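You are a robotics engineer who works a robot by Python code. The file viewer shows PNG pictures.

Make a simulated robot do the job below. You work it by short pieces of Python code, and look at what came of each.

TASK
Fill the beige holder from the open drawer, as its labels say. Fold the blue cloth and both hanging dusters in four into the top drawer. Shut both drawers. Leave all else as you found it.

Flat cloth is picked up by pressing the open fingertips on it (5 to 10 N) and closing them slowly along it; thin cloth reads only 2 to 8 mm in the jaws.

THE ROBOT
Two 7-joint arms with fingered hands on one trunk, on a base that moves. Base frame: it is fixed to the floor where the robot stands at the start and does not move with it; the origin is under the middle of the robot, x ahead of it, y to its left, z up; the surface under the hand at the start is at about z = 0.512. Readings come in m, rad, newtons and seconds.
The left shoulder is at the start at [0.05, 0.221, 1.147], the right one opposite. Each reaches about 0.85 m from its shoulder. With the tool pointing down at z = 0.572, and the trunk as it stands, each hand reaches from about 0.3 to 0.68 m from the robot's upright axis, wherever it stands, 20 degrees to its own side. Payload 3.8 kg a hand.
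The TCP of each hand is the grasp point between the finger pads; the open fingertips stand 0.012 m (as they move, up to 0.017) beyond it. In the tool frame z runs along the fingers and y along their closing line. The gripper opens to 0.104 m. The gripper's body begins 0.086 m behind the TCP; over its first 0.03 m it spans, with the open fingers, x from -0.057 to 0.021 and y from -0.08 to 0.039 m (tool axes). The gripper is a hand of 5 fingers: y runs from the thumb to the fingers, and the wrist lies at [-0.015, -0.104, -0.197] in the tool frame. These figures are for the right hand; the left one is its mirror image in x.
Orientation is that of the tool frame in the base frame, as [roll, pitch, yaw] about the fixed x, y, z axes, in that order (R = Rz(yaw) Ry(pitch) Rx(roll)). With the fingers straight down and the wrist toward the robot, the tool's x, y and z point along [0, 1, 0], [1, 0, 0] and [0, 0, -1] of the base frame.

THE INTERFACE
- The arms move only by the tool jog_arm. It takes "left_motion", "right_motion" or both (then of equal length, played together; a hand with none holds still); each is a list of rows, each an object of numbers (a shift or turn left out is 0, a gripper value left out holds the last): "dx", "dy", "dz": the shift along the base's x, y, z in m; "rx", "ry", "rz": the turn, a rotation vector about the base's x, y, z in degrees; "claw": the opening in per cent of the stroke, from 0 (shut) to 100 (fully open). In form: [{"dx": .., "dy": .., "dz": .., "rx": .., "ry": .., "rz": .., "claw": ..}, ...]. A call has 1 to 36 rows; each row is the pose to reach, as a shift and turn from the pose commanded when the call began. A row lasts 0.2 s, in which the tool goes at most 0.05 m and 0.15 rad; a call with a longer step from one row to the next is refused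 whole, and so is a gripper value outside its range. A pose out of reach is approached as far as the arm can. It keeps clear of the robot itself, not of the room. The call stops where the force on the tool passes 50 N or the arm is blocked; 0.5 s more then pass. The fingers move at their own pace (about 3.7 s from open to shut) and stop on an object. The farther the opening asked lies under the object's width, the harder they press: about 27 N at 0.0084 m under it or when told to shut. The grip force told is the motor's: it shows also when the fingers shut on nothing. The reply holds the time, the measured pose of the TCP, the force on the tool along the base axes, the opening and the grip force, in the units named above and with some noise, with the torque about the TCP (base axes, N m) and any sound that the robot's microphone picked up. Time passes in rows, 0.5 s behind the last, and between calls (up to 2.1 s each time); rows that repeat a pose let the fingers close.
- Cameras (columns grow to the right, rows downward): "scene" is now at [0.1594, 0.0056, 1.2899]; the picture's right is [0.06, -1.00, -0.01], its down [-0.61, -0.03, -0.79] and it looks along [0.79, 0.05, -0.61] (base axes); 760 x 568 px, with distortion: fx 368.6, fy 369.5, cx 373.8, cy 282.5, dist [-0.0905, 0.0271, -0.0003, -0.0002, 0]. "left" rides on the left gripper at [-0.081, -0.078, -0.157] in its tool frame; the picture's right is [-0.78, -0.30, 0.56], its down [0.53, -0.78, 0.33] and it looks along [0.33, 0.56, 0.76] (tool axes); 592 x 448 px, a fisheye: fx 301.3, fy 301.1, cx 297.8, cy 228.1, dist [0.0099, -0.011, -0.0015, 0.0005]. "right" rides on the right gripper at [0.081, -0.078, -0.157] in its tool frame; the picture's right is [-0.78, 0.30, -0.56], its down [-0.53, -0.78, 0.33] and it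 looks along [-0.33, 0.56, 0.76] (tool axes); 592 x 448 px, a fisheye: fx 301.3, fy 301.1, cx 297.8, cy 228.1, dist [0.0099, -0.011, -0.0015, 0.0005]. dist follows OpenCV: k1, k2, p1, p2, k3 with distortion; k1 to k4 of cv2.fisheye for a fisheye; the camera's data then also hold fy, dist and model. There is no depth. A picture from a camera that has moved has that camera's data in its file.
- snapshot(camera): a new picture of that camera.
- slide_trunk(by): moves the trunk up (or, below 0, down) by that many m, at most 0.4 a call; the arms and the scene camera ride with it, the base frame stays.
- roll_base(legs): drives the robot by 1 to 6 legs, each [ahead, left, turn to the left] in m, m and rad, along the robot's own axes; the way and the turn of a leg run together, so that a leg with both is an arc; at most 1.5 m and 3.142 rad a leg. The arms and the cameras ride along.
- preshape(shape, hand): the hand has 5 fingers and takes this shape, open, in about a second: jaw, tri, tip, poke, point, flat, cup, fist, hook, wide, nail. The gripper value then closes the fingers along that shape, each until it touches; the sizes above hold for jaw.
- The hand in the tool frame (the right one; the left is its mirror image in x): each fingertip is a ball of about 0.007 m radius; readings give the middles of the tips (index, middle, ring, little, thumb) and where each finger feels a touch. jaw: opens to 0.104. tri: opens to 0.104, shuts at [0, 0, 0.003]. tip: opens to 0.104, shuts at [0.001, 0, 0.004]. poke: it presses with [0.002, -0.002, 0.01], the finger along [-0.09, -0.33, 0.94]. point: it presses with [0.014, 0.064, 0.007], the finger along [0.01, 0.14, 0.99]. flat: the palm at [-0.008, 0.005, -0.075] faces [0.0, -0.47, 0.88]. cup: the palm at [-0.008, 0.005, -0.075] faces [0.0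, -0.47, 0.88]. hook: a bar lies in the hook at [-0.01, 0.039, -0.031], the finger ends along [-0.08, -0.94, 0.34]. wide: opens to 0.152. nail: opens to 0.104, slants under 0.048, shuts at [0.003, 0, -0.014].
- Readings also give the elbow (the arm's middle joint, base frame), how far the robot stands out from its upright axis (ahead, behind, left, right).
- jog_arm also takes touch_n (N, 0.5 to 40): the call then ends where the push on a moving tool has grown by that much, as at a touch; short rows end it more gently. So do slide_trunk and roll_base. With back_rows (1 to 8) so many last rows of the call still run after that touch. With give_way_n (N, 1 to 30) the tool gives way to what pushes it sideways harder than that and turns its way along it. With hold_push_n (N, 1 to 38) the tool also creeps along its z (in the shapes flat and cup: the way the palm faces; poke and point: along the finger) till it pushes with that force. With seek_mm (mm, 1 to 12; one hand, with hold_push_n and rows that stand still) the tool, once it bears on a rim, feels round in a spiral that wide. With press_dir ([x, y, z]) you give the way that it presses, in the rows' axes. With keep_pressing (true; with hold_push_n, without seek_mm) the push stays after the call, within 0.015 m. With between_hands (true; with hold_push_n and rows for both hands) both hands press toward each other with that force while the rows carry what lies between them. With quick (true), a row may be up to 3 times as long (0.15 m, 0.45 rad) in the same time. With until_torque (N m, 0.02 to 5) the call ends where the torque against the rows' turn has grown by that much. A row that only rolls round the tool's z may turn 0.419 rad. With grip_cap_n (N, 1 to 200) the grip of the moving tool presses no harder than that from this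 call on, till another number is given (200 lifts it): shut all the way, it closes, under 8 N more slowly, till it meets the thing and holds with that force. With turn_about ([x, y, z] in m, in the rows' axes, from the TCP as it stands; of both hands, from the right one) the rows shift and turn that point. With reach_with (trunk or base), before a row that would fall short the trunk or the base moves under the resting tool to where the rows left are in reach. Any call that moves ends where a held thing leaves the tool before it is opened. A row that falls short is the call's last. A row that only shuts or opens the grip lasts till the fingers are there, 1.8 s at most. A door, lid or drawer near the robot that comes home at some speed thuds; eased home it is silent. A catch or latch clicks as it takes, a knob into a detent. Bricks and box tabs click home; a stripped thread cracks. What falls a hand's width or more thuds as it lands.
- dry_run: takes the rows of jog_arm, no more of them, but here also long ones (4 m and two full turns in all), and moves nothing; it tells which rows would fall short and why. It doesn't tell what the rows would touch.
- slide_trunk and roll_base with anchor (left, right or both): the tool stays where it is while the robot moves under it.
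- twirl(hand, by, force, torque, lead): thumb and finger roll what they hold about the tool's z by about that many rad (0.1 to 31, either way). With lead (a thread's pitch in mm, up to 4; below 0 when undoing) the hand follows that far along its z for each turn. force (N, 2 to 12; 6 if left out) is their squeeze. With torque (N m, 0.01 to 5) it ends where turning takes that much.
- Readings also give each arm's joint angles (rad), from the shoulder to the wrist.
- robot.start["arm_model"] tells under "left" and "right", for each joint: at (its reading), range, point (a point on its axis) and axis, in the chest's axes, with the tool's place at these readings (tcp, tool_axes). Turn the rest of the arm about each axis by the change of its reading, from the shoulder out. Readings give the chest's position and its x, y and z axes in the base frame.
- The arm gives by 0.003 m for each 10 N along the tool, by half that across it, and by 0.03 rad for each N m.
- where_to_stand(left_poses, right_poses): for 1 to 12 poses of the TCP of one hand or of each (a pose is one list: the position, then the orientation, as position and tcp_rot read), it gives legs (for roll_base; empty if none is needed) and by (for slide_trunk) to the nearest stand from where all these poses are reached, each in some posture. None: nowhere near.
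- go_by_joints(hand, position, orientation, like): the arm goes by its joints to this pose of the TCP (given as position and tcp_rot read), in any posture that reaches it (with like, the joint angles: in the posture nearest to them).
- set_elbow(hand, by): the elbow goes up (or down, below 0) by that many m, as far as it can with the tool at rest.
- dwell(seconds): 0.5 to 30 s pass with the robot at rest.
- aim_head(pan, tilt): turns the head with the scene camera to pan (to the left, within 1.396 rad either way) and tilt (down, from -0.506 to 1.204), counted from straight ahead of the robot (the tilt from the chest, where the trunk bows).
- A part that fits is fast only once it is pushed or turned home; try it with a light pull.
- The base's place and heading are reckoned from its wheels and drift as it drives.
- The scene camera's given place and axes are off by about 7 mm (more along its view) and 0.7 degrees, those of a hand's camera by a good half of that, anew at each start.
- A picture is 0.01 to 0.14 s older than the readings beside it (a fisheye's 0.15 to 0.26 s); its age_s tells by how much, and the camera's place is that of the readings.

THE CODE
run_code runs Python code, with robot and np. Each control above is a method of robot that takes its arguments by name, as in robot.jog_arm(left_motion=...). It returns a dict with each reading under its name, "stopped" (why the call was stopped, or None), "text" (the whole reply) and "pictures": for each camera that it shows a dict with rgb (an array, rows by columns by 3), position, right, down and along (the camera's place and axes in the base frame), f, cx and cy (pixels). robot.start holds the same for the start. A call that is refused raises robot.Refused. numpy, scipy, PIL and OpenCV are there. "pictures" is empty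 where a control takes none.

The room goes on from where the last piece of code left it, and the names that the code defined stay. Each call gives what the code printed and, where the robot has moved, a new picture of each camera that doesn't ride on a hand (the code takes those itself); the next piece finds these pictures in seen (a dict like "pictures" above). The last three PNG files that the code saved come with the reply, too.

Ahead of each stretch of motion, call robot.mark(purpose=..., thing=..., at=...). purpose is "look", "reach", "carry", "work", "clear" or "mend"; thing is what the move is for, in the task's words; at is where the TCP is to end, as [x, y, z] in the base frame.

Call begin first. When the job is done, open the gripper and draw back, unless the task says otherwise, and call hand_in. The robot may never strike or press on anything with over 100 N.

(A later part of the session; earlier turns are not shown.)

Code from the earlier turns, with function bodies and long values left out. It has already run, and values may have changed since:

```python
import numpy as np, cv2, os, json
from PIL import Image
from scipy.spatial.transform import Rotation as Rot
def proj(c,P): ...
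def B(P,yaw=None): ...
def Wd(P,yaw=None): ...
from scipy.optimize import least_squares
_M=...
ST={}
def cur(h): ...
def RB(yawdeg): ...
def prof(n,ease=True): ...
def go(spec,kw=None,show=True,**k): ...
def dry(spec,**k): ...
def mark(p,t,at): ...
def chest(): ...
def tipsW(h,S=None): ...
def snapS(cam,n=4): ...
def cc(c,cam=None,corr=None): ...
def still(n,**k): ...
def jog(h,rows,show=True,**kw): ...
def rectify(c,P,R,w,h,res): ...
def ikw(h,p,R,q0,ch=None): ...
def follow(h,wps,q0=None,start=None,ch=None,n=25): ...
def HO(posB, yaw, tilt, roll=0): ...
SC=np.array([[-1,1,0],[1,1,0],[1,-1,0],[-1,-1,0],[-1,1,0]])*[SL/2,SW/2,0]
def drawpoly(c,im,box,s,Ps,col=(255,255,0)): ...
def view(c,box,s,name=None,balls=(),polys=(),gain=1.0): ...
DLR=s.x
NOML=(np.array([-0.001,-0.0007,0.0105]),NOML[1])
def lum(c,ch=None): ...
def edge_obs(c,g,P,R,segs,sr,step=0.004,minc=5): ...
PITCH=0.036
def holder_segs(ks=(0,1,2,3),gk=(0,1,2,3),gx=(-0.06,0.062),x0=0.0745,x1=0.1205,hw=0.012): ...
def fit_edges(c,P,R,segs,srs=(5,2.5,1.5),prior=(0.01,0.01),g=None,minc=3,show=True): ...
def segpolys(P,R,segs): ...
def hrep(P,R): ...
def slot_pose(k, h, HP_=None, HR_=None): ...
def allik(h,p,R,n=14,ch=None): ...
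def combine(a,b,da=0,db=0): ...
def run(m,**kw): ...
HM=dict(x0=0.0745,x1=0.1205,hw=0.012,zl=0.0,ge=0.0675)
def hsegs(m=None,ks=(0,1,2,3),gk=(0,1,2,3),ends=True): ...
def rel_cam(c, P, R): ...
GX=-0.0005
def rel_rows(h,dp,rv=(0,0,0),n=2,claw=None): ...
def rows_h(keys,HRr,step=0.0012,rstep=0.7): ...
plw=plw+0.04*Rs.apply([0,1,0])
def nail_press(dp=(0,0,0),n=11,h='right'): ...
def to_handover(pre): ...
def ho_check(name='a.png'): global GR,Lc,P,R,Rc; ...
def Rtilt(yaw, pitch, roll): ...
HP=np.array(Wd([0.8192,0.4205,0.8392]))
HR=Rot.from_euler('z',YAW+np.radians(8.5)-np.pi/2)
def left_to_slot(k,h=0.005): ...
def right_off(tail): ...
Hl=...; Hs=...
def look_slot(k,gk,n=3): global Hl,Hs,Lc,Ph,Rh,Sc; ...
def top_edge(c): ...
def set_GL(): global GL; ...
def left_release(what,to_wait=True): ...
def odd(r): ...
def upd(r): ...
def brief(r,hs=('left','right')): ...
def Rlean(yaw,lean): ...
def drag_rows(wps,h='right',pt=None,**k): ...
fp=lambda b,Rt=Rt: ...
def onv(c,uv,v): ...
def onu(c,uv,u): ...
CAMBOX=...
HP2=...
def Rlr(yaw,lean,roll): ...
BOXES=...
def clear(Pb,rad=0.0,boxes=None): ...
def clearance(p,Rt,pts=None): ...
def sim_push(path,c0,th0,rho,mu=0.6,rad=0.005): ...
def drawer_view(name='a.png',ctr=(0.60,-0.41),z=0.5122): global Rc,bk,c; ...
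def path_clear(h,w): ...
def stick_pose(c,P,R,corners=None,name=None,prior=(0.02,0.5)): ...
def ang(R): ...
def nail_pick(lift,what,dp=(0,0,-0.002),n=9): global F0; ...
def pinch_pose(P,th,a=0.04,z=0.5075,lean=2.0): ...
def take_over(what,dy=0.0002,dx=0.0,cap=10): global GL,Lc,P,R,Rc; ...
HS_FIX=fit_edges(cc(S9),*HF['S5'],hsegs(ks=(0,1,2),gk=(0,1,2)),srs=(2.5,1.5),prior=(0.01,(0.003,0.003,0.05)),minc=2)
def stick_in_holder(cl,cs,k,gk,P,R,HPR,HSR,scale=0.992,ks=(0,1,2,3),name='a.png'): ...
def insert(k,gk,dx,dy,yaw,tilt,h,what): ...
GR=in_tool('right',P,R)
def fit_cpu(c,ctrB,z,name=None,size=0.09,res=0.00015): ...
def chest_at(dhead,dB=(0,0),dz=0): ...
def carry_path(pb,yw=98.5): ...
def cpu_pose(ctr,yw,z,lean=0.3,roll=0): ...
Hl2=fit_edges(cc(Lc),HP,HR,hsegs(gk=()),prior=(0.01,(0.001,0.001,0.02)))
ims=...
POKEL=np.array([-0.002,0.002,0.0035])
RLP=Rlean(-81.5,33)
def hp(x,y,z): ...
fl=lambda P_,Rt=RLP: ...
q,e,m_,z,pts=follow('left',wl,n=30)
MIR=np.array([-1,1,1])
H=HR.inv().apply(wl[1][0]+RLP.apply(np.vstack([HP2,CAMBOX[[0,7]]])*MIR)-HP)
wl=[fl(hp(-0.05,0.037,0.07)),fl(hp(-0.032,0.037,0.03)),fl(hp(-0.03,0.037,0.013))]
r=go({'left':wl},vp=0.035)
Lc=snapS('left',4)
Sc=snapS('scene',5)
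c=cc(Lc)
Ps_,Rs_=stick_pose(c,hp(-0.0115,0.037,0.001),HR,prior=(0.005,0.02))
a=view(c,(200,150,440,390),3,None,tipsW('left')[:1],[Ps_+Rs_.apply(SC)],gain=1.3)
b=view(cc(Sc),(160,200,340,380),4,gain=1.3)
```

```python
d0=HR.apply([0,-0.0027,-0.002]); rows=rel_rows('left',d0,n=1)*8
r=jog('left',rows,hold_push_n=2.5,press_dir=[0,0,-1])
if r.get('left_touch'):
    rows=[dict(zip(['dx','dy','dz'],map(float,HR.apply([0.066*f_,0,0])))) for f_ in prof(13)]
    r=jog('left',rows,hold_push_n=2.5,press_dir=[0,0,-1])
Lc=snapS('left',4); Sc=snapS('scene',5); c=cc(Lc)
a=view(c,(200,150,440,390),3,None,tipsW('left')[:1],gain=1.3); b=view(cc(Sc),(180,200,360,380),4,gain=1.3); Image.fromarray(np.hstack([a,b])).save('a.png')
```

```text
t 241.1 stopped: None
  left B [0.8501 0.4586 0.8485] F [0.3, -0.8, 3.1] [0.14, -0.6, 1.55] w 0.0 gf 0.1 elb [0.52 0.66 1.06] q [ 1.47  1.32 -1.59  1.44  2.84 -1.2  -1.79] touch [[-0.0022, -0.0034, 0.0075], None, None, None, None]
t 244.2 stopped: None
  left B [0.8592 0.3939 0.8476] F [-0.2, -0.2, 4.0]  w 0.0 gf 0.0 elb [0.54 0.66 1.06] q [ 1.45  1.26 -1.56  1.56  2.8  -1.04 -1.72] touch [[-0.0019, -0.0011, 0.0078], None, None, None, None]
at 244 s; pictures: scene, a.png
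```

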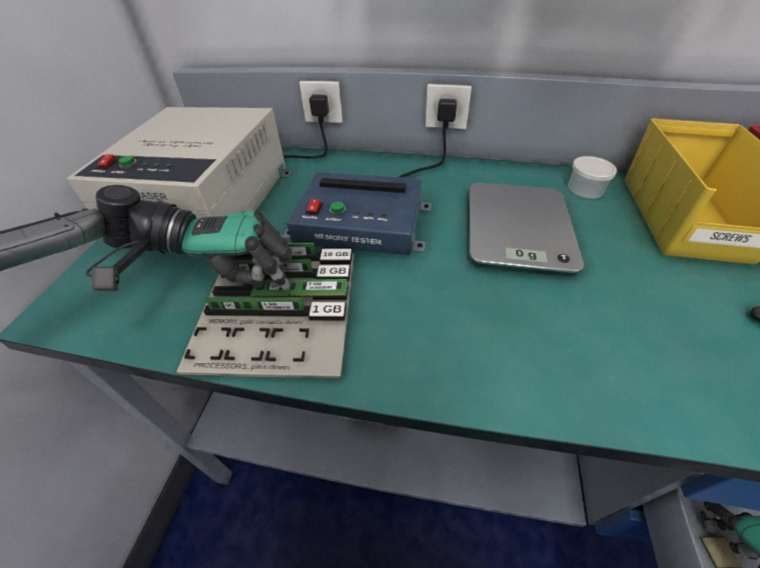

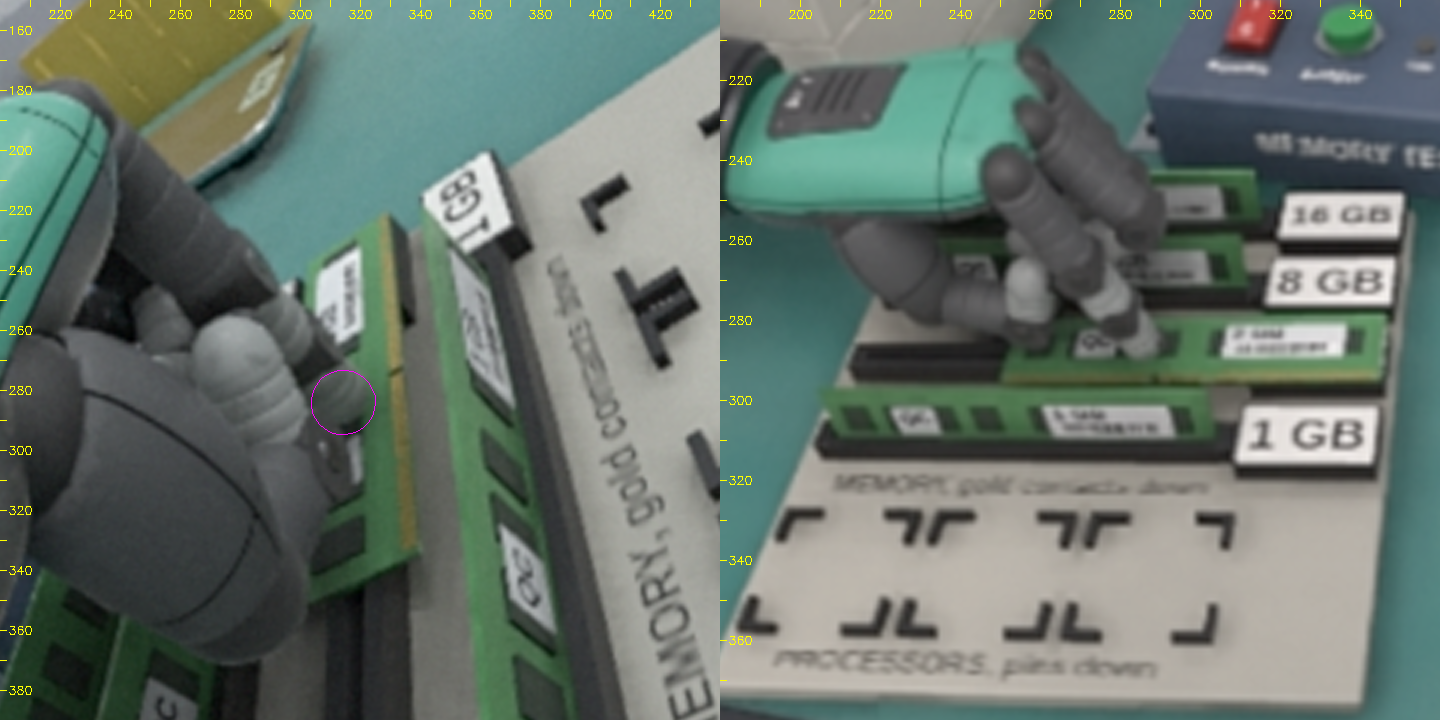

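```python
p0,R0=cur('left'); wl=[(p0+[0,0,0.035],R0),(p0+Wd([-0.01,0.05,0.07]),R0),(Wd([0.77,0.55,0.94]),RB(20))]
print(follow('left',wl)[:4]); d=dry({'left':wl})
mark("clear","2 GB memory stick",wl[-1][0]); r=go({'left':wl})
mark("reach","processor",np.array(ST['right_position'])-[0,0,0.004])
rows=rel_rows('right',(0,0,-0.002),n=1)*8
r=jog('right',rows,hold_push_n=3)
if r.get('right_touch'):
    r=jog('right',still(2,claw=0),hold_push_n=3,grip_cap_n=6)
    mark("carry","processor",Wd([0.64,-0.315,0.54]))
    r=jog('right',[dict(zip(['dx','dy','dz'],map(float,Wd(v)))) for v in [(0,0,0.003),(-0.002,0,0.007),(-0.012,0,0.012),(-0.03,0,0.018),(-0.045,0,0.028)]])
    Rc=snapS('right',4); c=cc(Rc); view(c,(200,150,400,380),3,'a.png',gain=1.2)
```

```text
(array([ 1.2912,  1.8961, -0.9835,  2.4025,  1.2262, -1.1617,  1.0164]), np.float64(0.00010704242329029151), np.float64(0.061830132688368344), np.float64(1.0558606587996966))
17 rows: every row is in reach
left fingertips at the last pose, as now bent (base frame): [[0.655, 0.685, 0.935], [0.645, 0.691, 0.986], [0.633, 0.703, 0.994], [0.627, 0.713, 1.0], [0.653, 0.679, 0.98]]
t 248.1 stopped: None
  left B [0.7704 0.5496 0.9386] F [0.0, 0.4, 0.0]  w 0.0 gf 0.1 elb [0.37 0.67 1.16] q [ 1.14  1.93 -0.86  2.4   1.24 -1.11  1.04] touch None
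t 249.9 stopped: None
  right B [ 0.688  -0.3124  0.5039] F [-1.9, -0.7, 2.9] [-1.8, -0.9, 2.64] w 0.0476 gf 0.0 elb [ 0.35 -0.15  0.83] q [-0.15  0.28  0.6   1.38  1.07 -0.9  -1.16] touch [None, None, None, None, [-0.002, -0.0258, -0.0057]]
t 251.6 stopped: None
  right B [ 0.6883 -0.3127  0.5029] F [-2.0, -1.2, 3.6] [-1.76, -1.23, 3.25] w 0.0351 gf 6.2 elb [ 0.36 -0.15  0.83] q [-0.15  0.28  0.6   1.38  1.07 -0.9  -1.16] touch [[0.0014, 0.0196, -0.0112], None, None, None, [0.0001, -0.0208, -0.0105]]
t 253.1 stopped: None
  right B [ 0.6426 -0.3125  0.5294] F [-0.9, -0.9, -0.4]  w 0.0347 gf 5.8 elb [ 0.31 -0.14  0.84] q [-0.31  0.24  0.67  1.56  1.12 -0.94 -1.15] touch [[0.0009, 0.0201, -0.0113], None, None, None, [-0.0021, -0.02, -0.0095]]
at 253 s; pictures: scene, a.png
```

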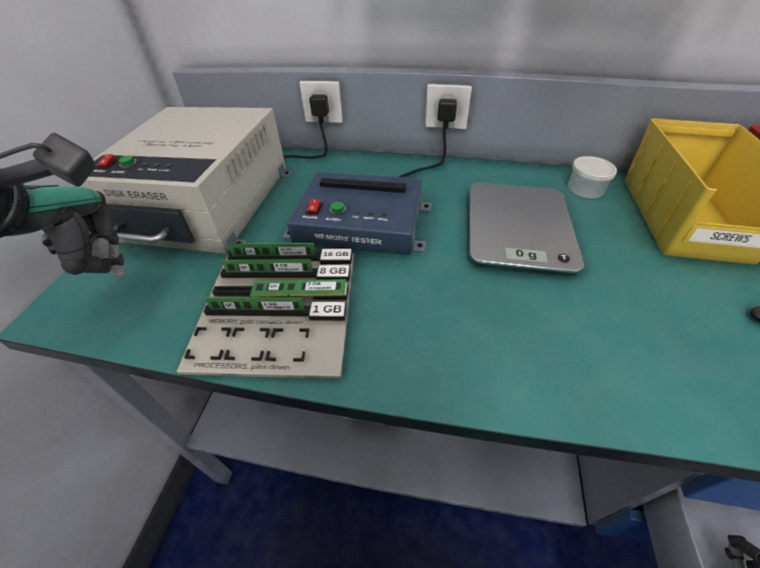

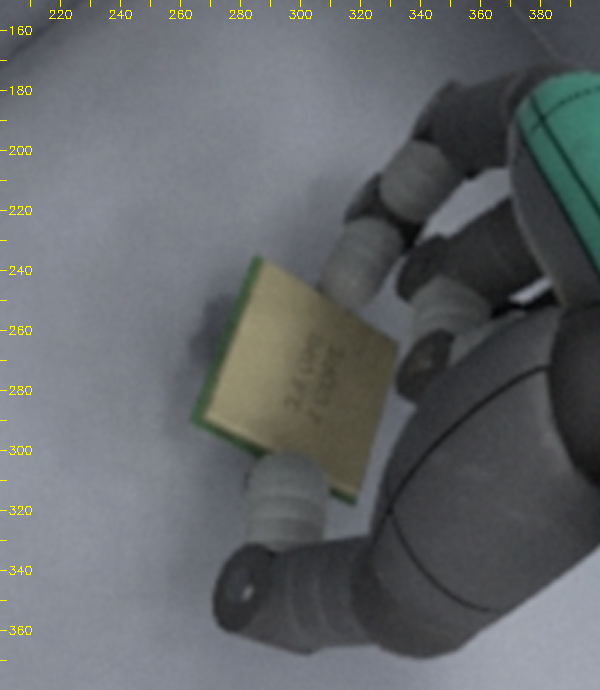

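```python
import inspect
from PIL import Image
s=snapS('scene',3); Image.fromarray(np.uint8(s['rgb'])).resize((1520,1136),Image.LANCZOS).save('s.png')
c=snapS('right',2); Image.fromarray(np.uint8(c['rgb'])).resize((1184,896),Image.LANCZOS).save('r.png')
c2=snapS('left',2); Image.fromarray(np.uint8(c2['rgb'])).resize((1184,896),Image.LANCZOS).save('l.png')
brief(ST); print(ST['robot x, y, heading'],ST['trunk travel left (down, up)'],ST['stands out'])
```

```text
t 253.1 stopped: None
  left B [0.7703 0.5496 0.9386] F [0.3, 0.0, -0.4] [0.09, 0.03, -0.13] w 0.0 gf 0.0 elb [0.37 0.67 1.16] q [ 1.14  1.93 -0.86  2.4   1.24 -1.11  1.04] touch [[-0.0019, -0.0011, 0.0078], None, None, None, None]
  right B [ 0.6426 -0.3125  0.5294] F [-0.9, -0.9, -0.4] [-1.76, -1.23, 3.25] w 0.0347 gf 5.8 elb [ 0.31 -0.14  0.84] q [-0.31  0.24  0.67  1.56  1.12 -0.94 -1.15] touch [[0.0009, 0.0201, -0.0113], None, None, None, [-0.0021, -0.02, -0.0095]]
[0.3203, 0.2297, 0.19] [-0.177, 0.28] [0.46, 0.39, 0.58, 0.57]
at 253 s; pictures: s.png, r.png, l.png
```

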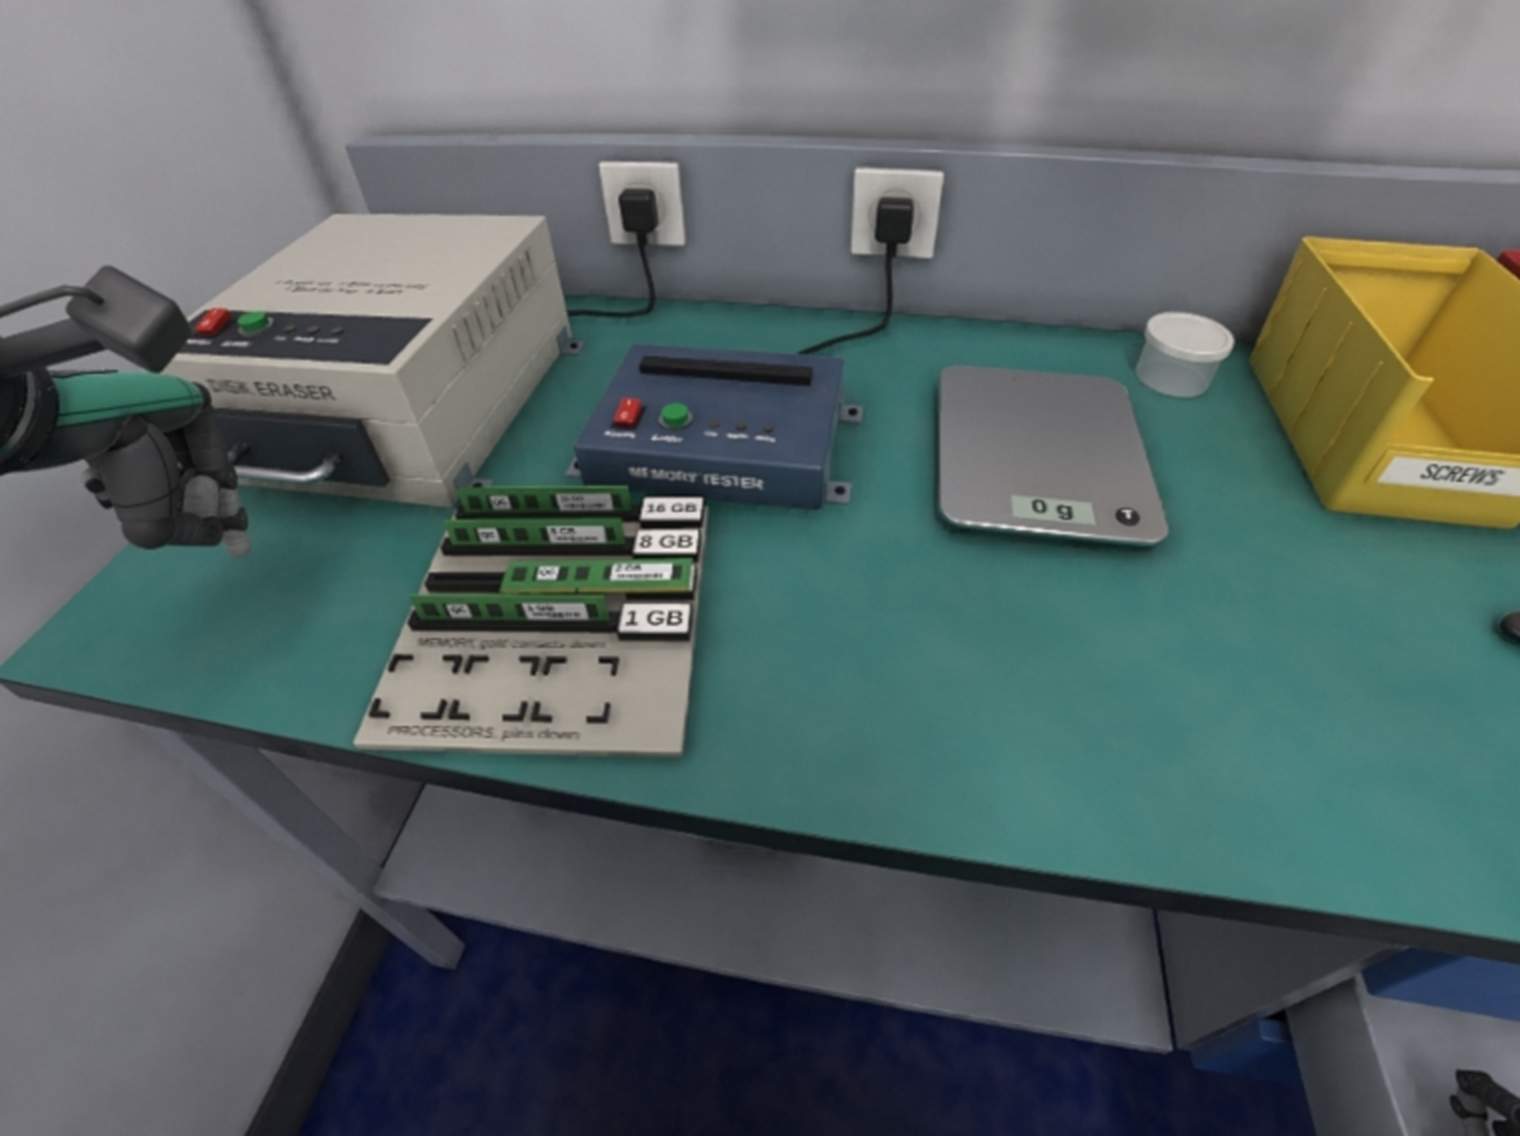

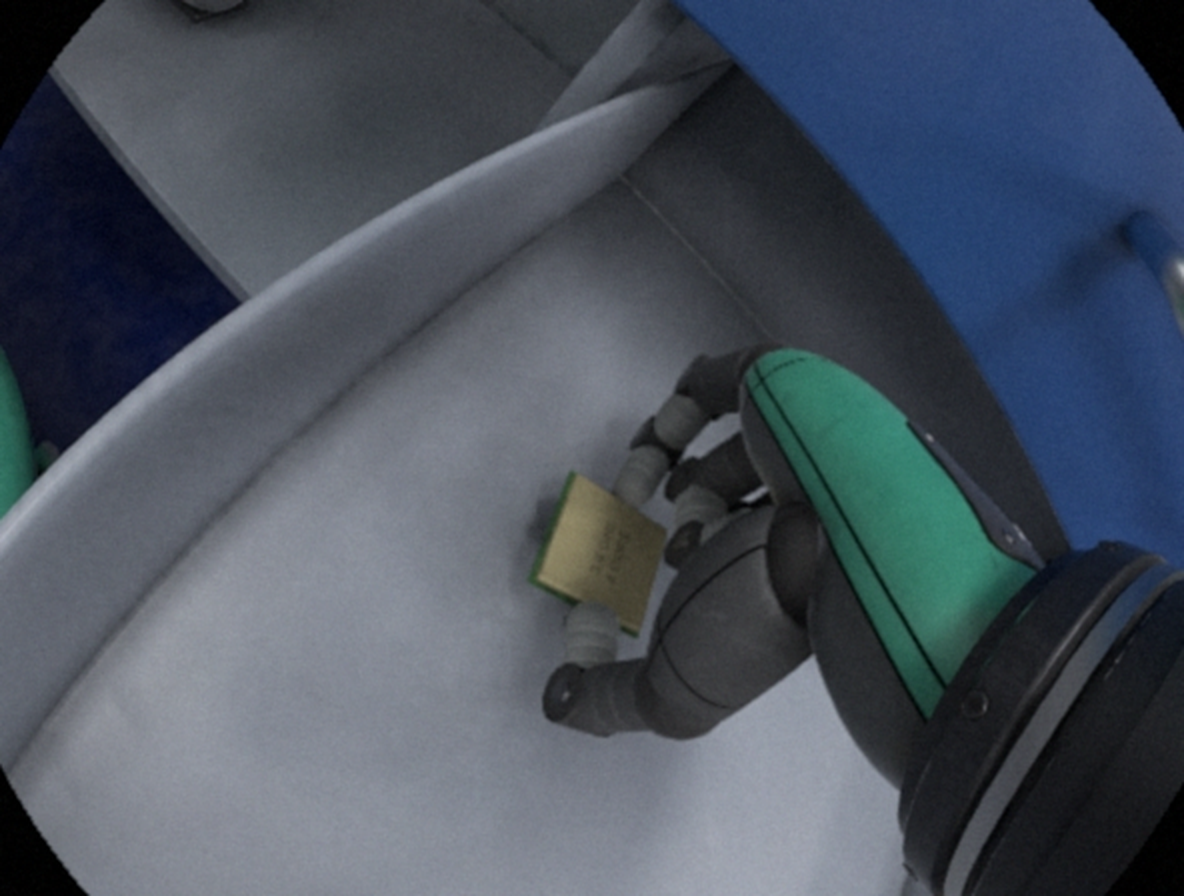

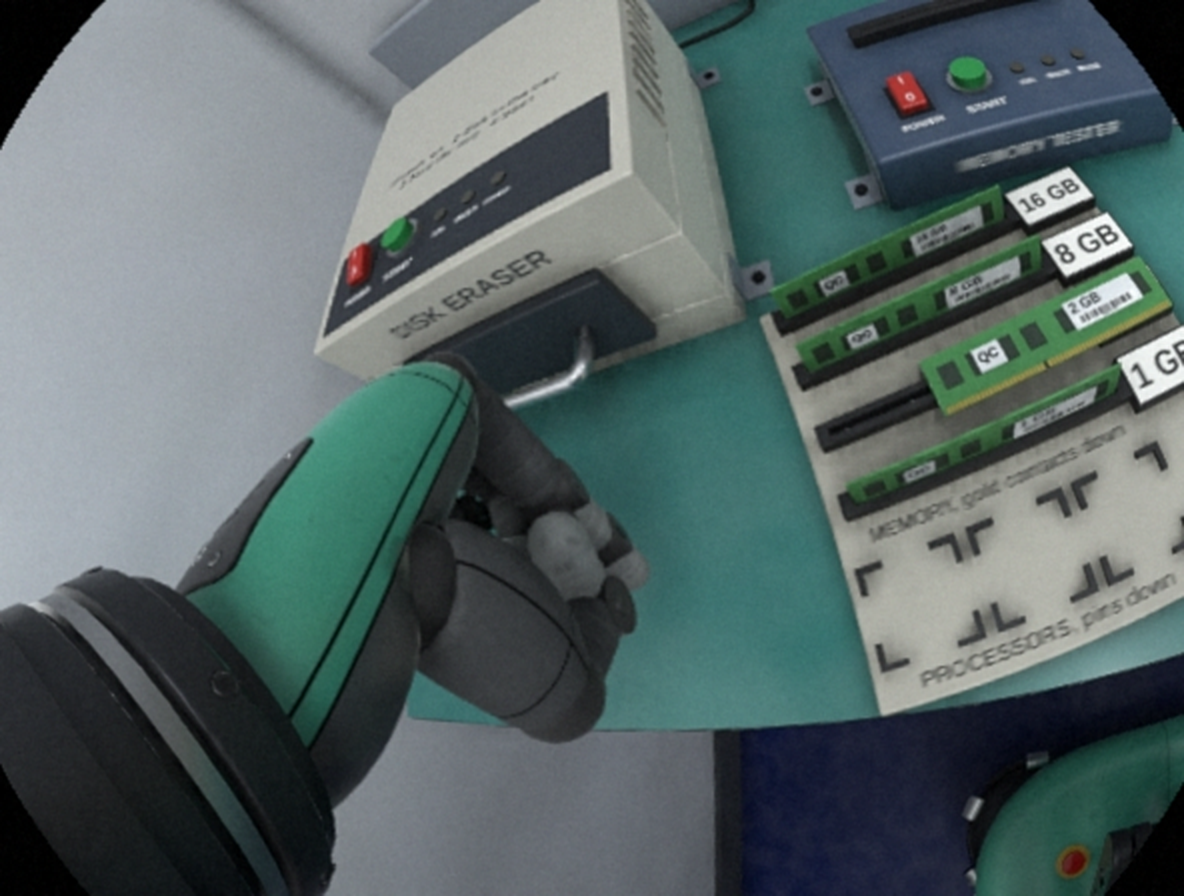

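```python
print(HS_FIX, Hl, Hs, BOXES, CAMBOX, DLR, NOML, GR, B(plw))
```

```text
(array([0.7156, 0.5656, 0.8425]), Rotation.from_matrix(array([[ 0.3477,  0.9375,  0.0136],
                            [-0.9376,  0.3477, -0.0012],
                            [-0.0058, -0.0123,  0.9999]]))) (array([0.7253, 0.5673, 0.8391]), Rotation.from_matrix(array([[ 0.3306,  0.9437, -0.012 ],
                            [-0.9438,  0.3305, -0.0059],
                            [-0.0016,  0.0133,  0.9999]]))) (array([0.7153, 0.5656, 0.8428]), Rotation.from_matrix(array([[ 0.3476,  0.9375,  0.0134],
                            [-0.9376,  0.3477, -0.0013],
                            [-0.0059, -0.0122,  0.9999]]))) [((0.386, -0.217, 0.5), (0.85, -0.212, 0.606)), ((0.386, -0.594, 0.5), (0.85, -0.589, 0.606)), ((0.368, -0.612, 0.49), (0.387, -0.198, 0.639)), ((0.725, -0.612, 0.64), (1.2, -0.198, 0.79)), ((0.7, -0.66, 0.785), (1.3, 0.8, 0.822)), ((0.682, -0.48, 0.703), (0.73, -0.33, 0.715))] [[ 0.1121 -0.0836 -0.172 ]
 [ 0.1038 -0.0696 -0.153 ]
 [ 0.0935 -0.1109 -0.1604]
 [ 0.0853 -0.0969 -0.1414]
 [ 0.0848 -0.0731 -0.1916]
 [ 0.0765 -0.0591 -0.1726]
 [ 0.0662 -0.1004 -0.18  ]
 [ 0.0579 -0.0864 -0.161 ]] [-0.0018 -0.0015 -0.0037] (array([-0.001 , -0.0007,  0.0105]), Rotation.from_matrix(array([[-1.,  0.,  0.],
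                            [ 0.,  0., -1.],
                            [-0., -1.,  0.]]))) (array([ 0.0382, -0.0002, -0.0108]), Rotation.from_matrix(array([[-0.9975, -0.0317, -0.0638],
                            [-0.0317,  0.9995, -0.0006],
                            [ 0.0638,  0.0015, -0.998 ]]))) [0.8358 0.1763 0.9174]
at 253 s; pictures: none, as the robot has not moved
```

```python
wex=[(Wd([0.607,-0.325,0.59]),cur('right')[1]),(Wd([0.595,-0.34,0.70]),RB(5)),(Wd([0.60,-0.36,0.875]),RB(5)),(Wd([0.76,-0.24,0.92]),RB(30)),(Wd([0.82,-0.10,0.92]),RB(50))]
print(path_clear('right',wex)); q1,e,mm,ze,pts=follow('right',wex); print(q1.round(2),e,mm,ze,pts[3])
x,y,h=ST['robot x, y, heading']
def rotabout(p,R,d):
    Rz=Rot.from_euler('z',np.radians(d)); o=np.array([x,y,0]); return o+Rz.apply(p-o),Rz*R
for dh in (30,35,42,48):
    ch=chest_at(dh); st=rotabout(*wex[-1],dh); print('dh',dh,'hand at',B(st[0]))
    for nm,xx in (('L',-0.052),('M',0),('R',0.0522)):
        pL=hp(xx,-0.052,-0.014); q,e,mm,ze,pts=follow('right',[(pL+[0,0,0.05],RB(98.5)),(pL,RB(98.5))],q1,st,ch); print(' ',nm,q.round(2),round(e,4),round(mm,2),round(ze,2),pts[3].round(2))
        if nm=='L':
            pS=hp(0.096,0.037,-0.004); q_,e,mm,ze,pts=follow('right',[(pL+[0,0,0.05],RB(98.5)),(pS+[0,0,0.05],RB(8.5)),(pS,RB(8.5))],q,(pL,RB(98.5)),ch); print('  stick',q_.round(2),round(e,4),round(mm,2),round(ze,2),pts[3].round(2))
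print(_M['right']['rg'])
```

```text
[0.026 0.071 0.067]
[-0.36  1.67  0.61  2.09  1.88 -0.95 -0.38] 0.0001319882598630182 0.29972549701794726 0.8387554548600509 [ 0.4721 -0.3416  1.1174]
dh 30 hand at [0.8906 0.1665 0.92  ]
  L [-1.1   2.52  1.09  1.91  1.62 -0.49  0.07] 0.0448 0.05 1.12 [0.82 0.01 1.15]
  stick [-1.1   2.48  1.11  2.02  0.98 -1.35  1.86] 0.0448 0.05 1.14 [ 0.82 -0.01  1.14]
  M [-1.1   2.52  1.07  1.9   1.67 -0.53  0.01] 0.0012 0.05 1.12 [0.82 0.01 1.15]
  R [-0.83  2.49  0.74  2.02  1.92 -0.34 -0.18] 0.0001 0.07 1.12 [ 0.8  -0.02  1.2 ]
dh 35 hand at [0.8884 0.2129 0.92  ]
  L [-1.1   2.52  1.07  1.87  1.6  -0.52  0.13] 0.0117 0.05 1.12 [0.83 0.05 1.15]
  stick [-0.97  2.39  0.96  2.09  1.   -1.31  1.94] 0.0117 0.05 1.15 [0.82 0.   1.17]
  M [-0.86  2.52  0.78  1.98  1.78 -0.35  0.03] 0.0002 0.05 1.12 [0.81 0.03 1.19]
  R [-0.76  2.37  0.66  2.1   1.81 -0.33 -0.08] 0.0001 0.19 1.12 [ 0.81 -0.02  1.2 ]
dh 42 hand at [0.8786 0.2772 0.92  ]
  L [-0.85  2.52  0.75  1.95  1.68 -0.34  0.21] 0.0001 0.05 1.12 [0.83 0.09 1.2 ]
  stick [-0.62  2.43  0.54  2.2   1.08 -1.12  2.11] 0.0002 0.05 1.2 [0.81 0.04 1.23]
  M [-0.73  2.39  0.61  2.09  1.67 -0.31  0.15] 0.0001 0.18 1.12 [0.82 0.04 1.21]
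  R [-0.67  2.15  0.56  2.2   1.62 -0.4   0.04] 0.0001 0.29 1.12 [ 0.82 -0.03  1.18]
dh 48 hand at [0.864 0.331 0.92 ]
  L [-0.72  2.41  0.59  2.04  1.58 -0.3   0.32] 0.0001 0.15 1.12 [0.83 0.1  1.21]
  stick [-0.51  2.28  0.41  2.29  1.03 -1.17  2.11] 0.0001 0.15 1.21 [0.83 0.04 1.23]
  M [-0.67  2.17  0.56  2.18  1.51 -0.39  0.24] 0.0001 0.31 1.12 [0.84 0.03 1.19]
  R [-0.59  1.88  0.49  2.28  1.49 -0.54  0.06] 0.0002 0.21 1.12 [ 0.83 -0.04  1.15]
[[-1.1519  2.9671]
 [-0.4014  2.5656]
 [-2.5656  2.5656]
 [ 0.0349  2.5133]
 [-2.8623  2.8623]
 [-2.0071  2.0071]
 [-3.002   3.002 ]]
at 253 s; pictures: none, as the robot has not moved
```

```python
pL=hp(-0.052,-0.052,-0.014)
wex=[(Wd([0.607,-0.325,0.59]),cur('right')[1]),(Wd([0.595,-0.34,0.70]),RB(5)),(Wd([0.60,-0.35,0.875]),RB(8)),(Wd([0.73,-0.21,0.915]),RB(32)),(Wd([0.775,-0.03,0.915]),RB(53.5))]
print(path_clear('right',wex)); q1,e,mm,ze,pts=follow('right',wex); print(q1.round(2),e,mm,ze,pts[3])
mark("carry","processor to its pocket in the holder",pL+[0,0,0.03])
r=go({'right':wex},vp=0.04)
c=snapS('right',2); Image.fromarray(np.uint8(c['rgb'])).resize((1184,896),Image.LANCZOS).save('r.png')
```

```text
[0.026 0.071 0.067]
[-0.36  1.7   0.6   2.31  1.77 -0.88 -0.16] 0.00013134475563090223 0.17510078001608775 0.8387554548600509 [ 0.4775 -0.3398  1.1258]
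t 257.4 stopped: None
  right B [ 0.776  -0.0296  0.9144] F [-1.2, -1.4, -0.5]  w 0.0347 gf 6.0 elb [ 0.48 -0.34  1.13] q [-0.34  1.72  0.58  2.3   1.78 -0.87 -0.17] touch [[0.0019, 0.0204, -0.0115], None, None, None, [-0.0013, -0.0204, -0.0099]]
at 257 s; pictures: scene, r.png
```

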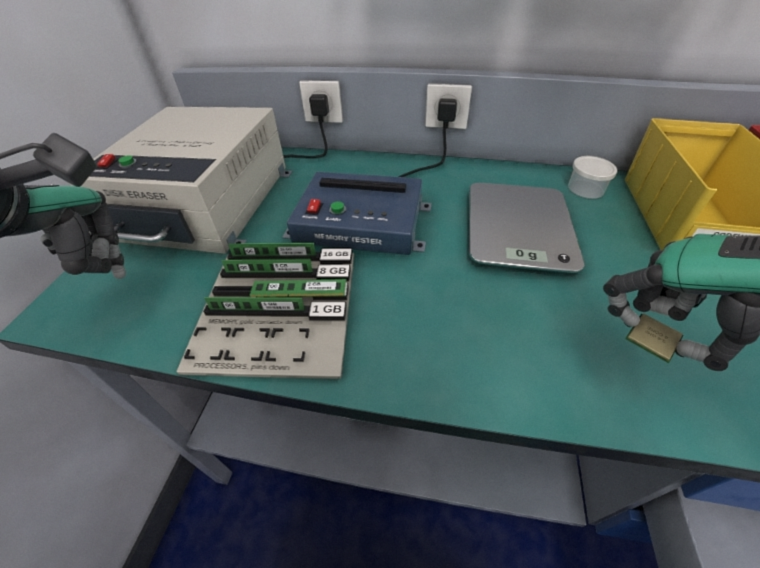

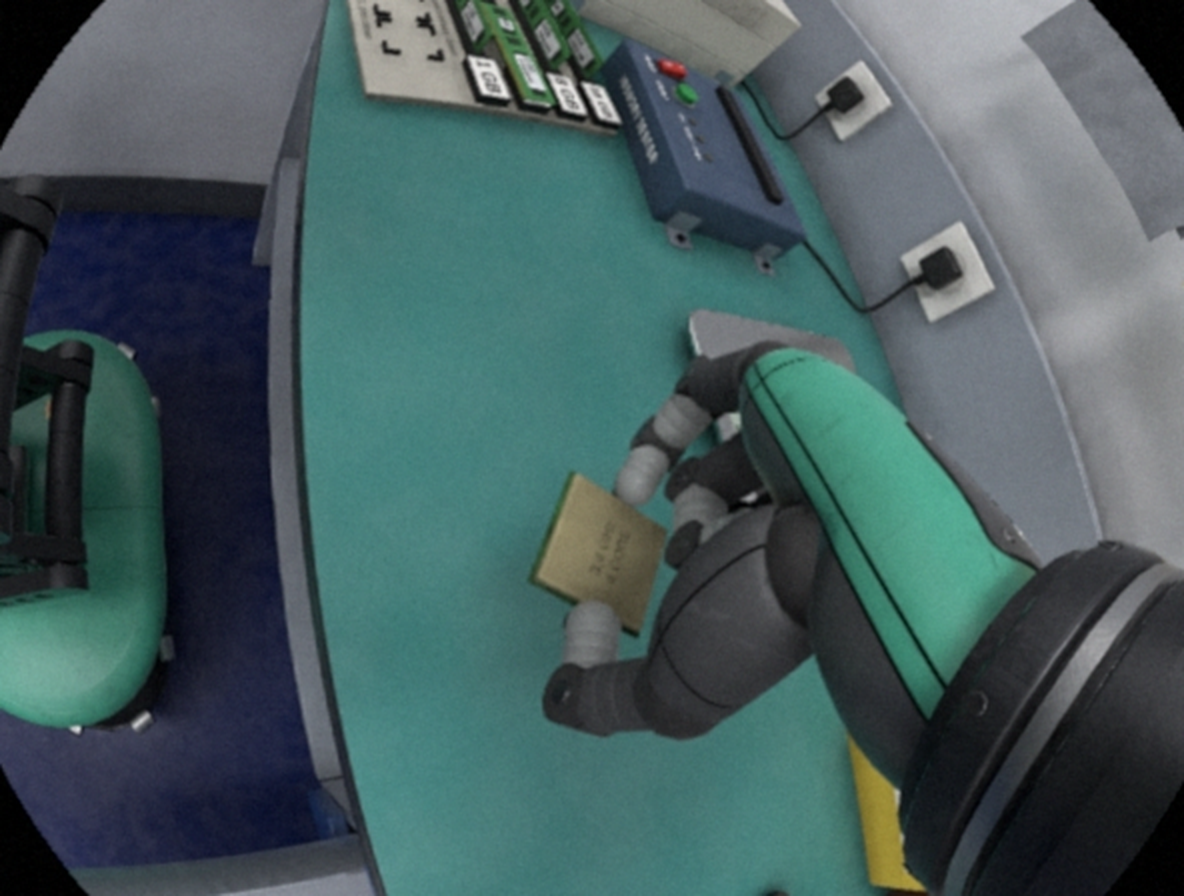

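```python
Rc=snapS('right',5); Sc=snapS('scene',5)
a=view(cc(Rc),(250,220,350,330),8,None,gain=1.2); b=view(cc(Sc),(600,290,720,380),8,None,gain=1.2)
Image.fromarray(a).save('a.png'); Image.fromarray(b).save('b.png'); print(a.shape,b.shape); print(HM,GX)
```

```text
(880, 800, 3) (720, 960, 3)
{'x0': 0.0745, 'x1': np.float64(0.11991579604029991), 'hw': np.float64(0.011689758791512368), 'zl': np.float64(-0.0006481393011109254), 'ge': 0.0675} -0.0005
at 257 s; pictures: a.png, b.png
```

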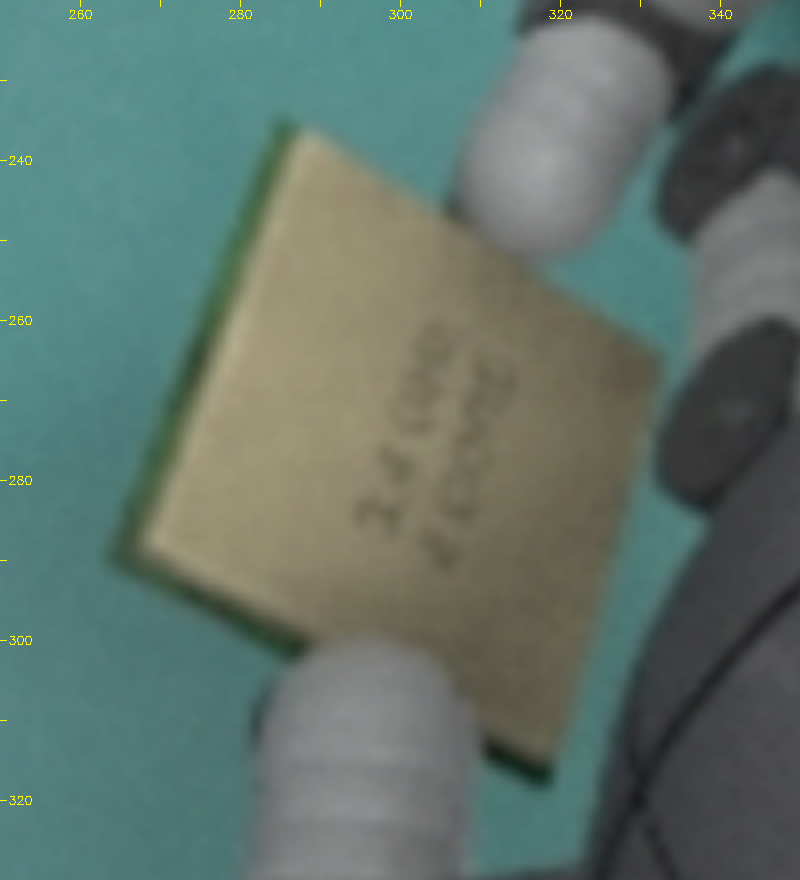

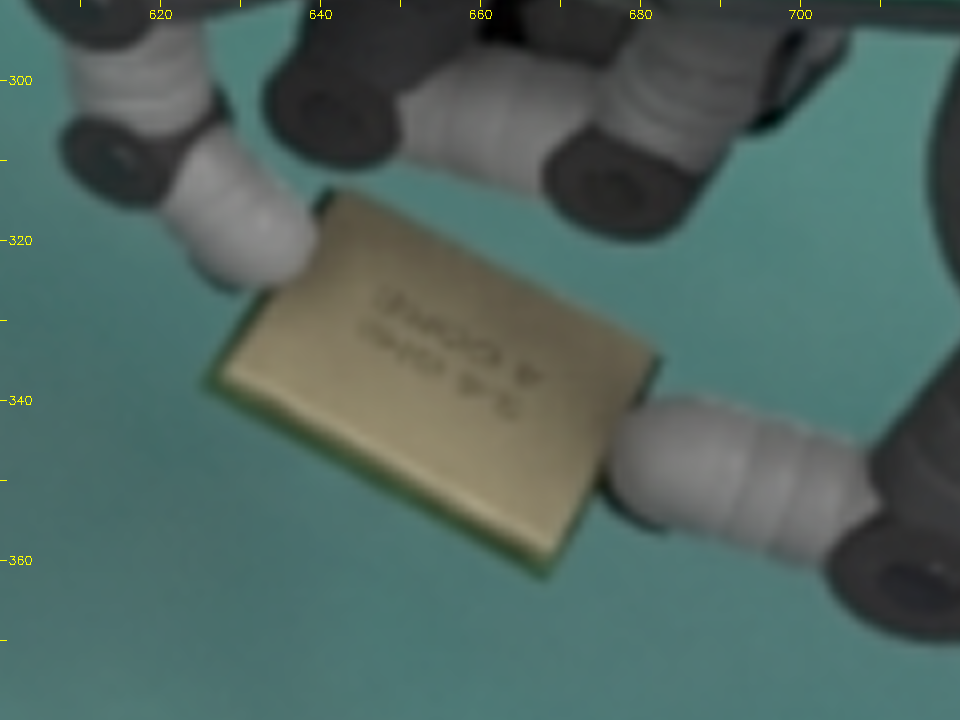

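```python
def cpu_in_tool(c,U,s=0.0365,z0=-0.008,zs=0.001):
    S=c['ST']; p=np.array(S['right_position']); Rt=Rot.from_euler('xyz',S['right_tcp_rot']); ct=rel_cam(cc(c),p,Rt)
    X=np.array([[1,1,0],[-1,1,0],[-1,-1,0],[1,-1,0]])*0.5
    def f(x): return np.r_[(proj(ct,x[:3]+Rot.from_rotvec(x[3:6]).apply(X*x[6]))-U).ravel(),0.3*(x[6]-s)/0.0003]
    r=least_squares(f,[0,0,z0,0,0,0,s],x_scale=[.001]*3+[.01]*3+[.001]); print('cpu top in tool',r.x[:3],np.degrees(r.x[3:6]).round(1),r.x[6],np.abs(r.fun).max().round(2))
    return r.x[:3],Rot.from_rotvec(r.x[3:6])
U=np.array([(287.5,236.3),(332.8,264.8),(318.8,315.0),(267.6,288.3)])
GC=cpu_in_tool(Rc,U); print(ST['right_fingertips'])
Us=[(627.8,336.5),(641.8,313.8),(682,334.8),(668,359.2)]
```

```text
cpu top in tool [ 0.0022 -0.0006 -0.0116] [ 0.9 -2.7 -0.1] 0.03650000000573037 0.19
[[0.0018, 0.0236, -0.0134], [-0.0089, -0.0015, -0.0589], [-0.0254, -0.0039, -0.0662], [-0.0368, -0.0056, -0.0717], [0.0008, -0.0258, -0.0151]]
at 257 s; pictures: none, as the robot has not moved
```

```python
STAND0=list(ST['robot x, y, heading'])
r=upd(robot.roll_base(legs=[[0,0,np.radians(45)]])); brief(r); print(r['robot x, y, heading'])
Rc=snapS('right',4); Image.fromarray(np.uint8(Rc['rgb'])).resize((1184,896),Image.LANCZOS).save('r.png')
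```

```text
t 259.8 stopped: None
  left B [0.3869 0.7286 0.9386] F [0.2, 0.1, -0.1]  w 0.0 gf 0.1 elb [0.02 0.54 1.16] q [ 1.14  1.93 -0.86  2.4   1.24 -1.1   1.04] touch None
  right B [0.7955 0.3179 0.9146] F [-0.3, -1.7, -0.6]  w 0.0347 gf 5.5 elb [ 0.8  -0.11  1.13] q [-0.34  1.71  0.58  2.3   1.78 -0.87 -0.17] touch [[0.0016, 0.0208, -0.0115], None, None, None, [-0.0009, -0.0199, -0.0098]]
[0.3172, 0.2372, 0.961]
at 260 s; pictures: scene, r.png
```

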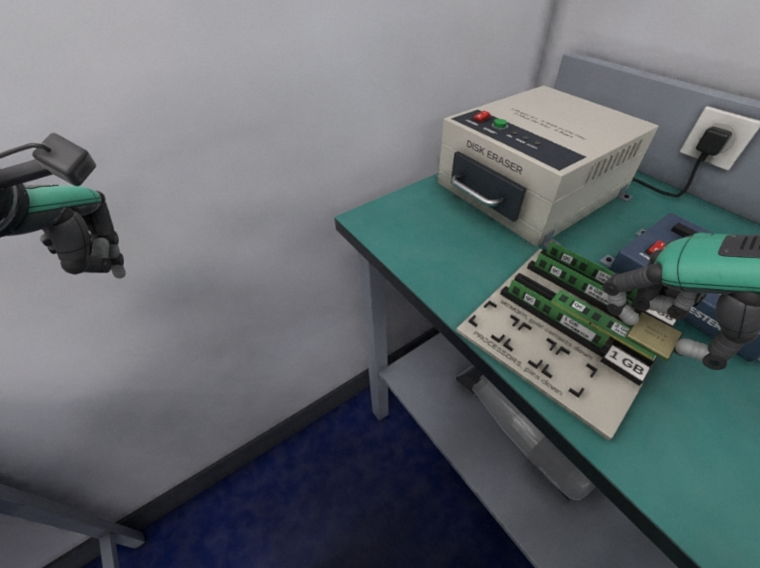

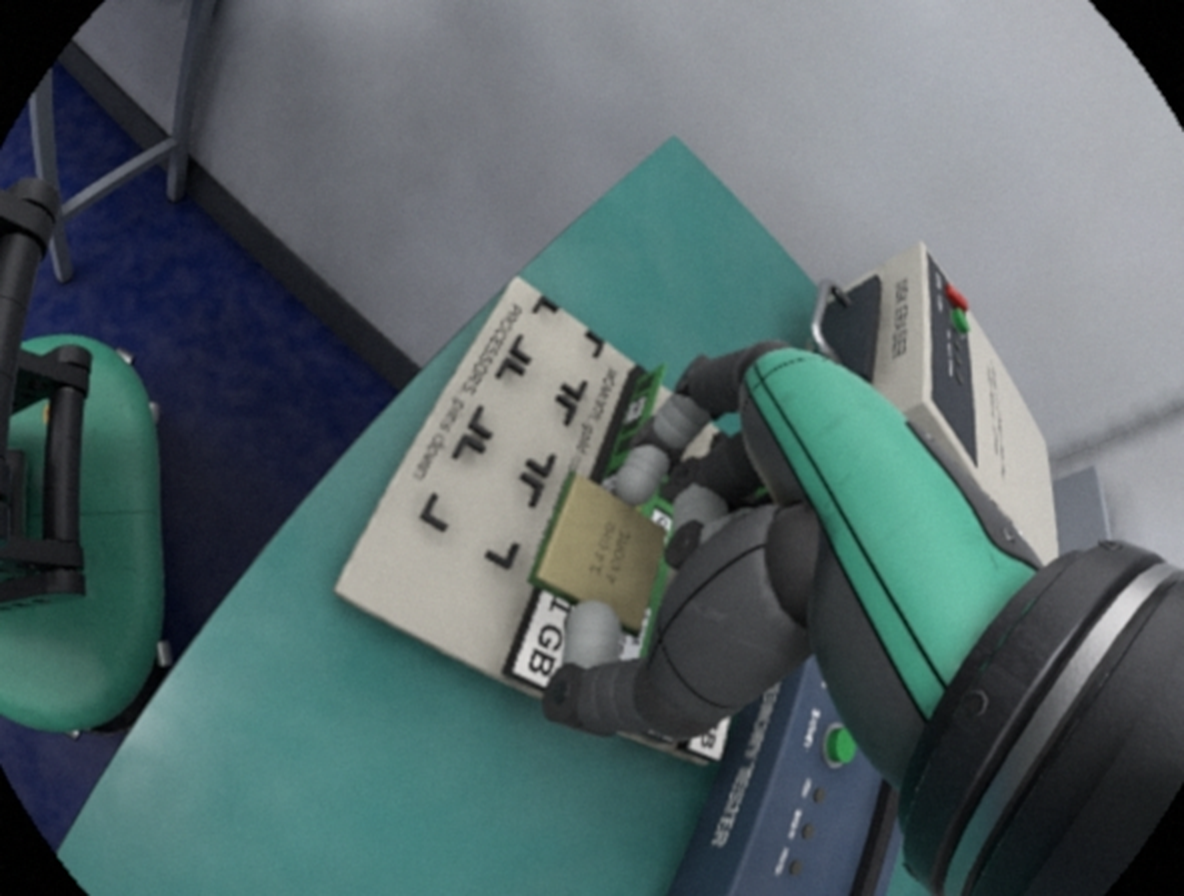

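```python
c=cc(Rc)
im=rectify(c,hp(0,-0.052,-0.007),HR,0.22,0.12,0.0002)
def drawpk(im,res=0.0002,half=0.0207):
    H,W=im.shape[:2]
    for xx in (-0.052,0.0002,0.0522):
        cv2.rectangle(im,(int(W/2+(xx-half)/res),int(H/2-half/res)),(int(W/2+(xx+half)/res),int(H/2+half/res)),(255,0,255),1)
    return im
Sc=snapS('scene',5); im2=rectify(cc(Sc),hp(0,-0.052,-0.007),HR,0.22,0.12,0.0002)
Image.fromarray(np.vstack([drawpk(im),drawpk(im2)])).save('a.png')
```

```text
at 260 s; pictures: a.png
```

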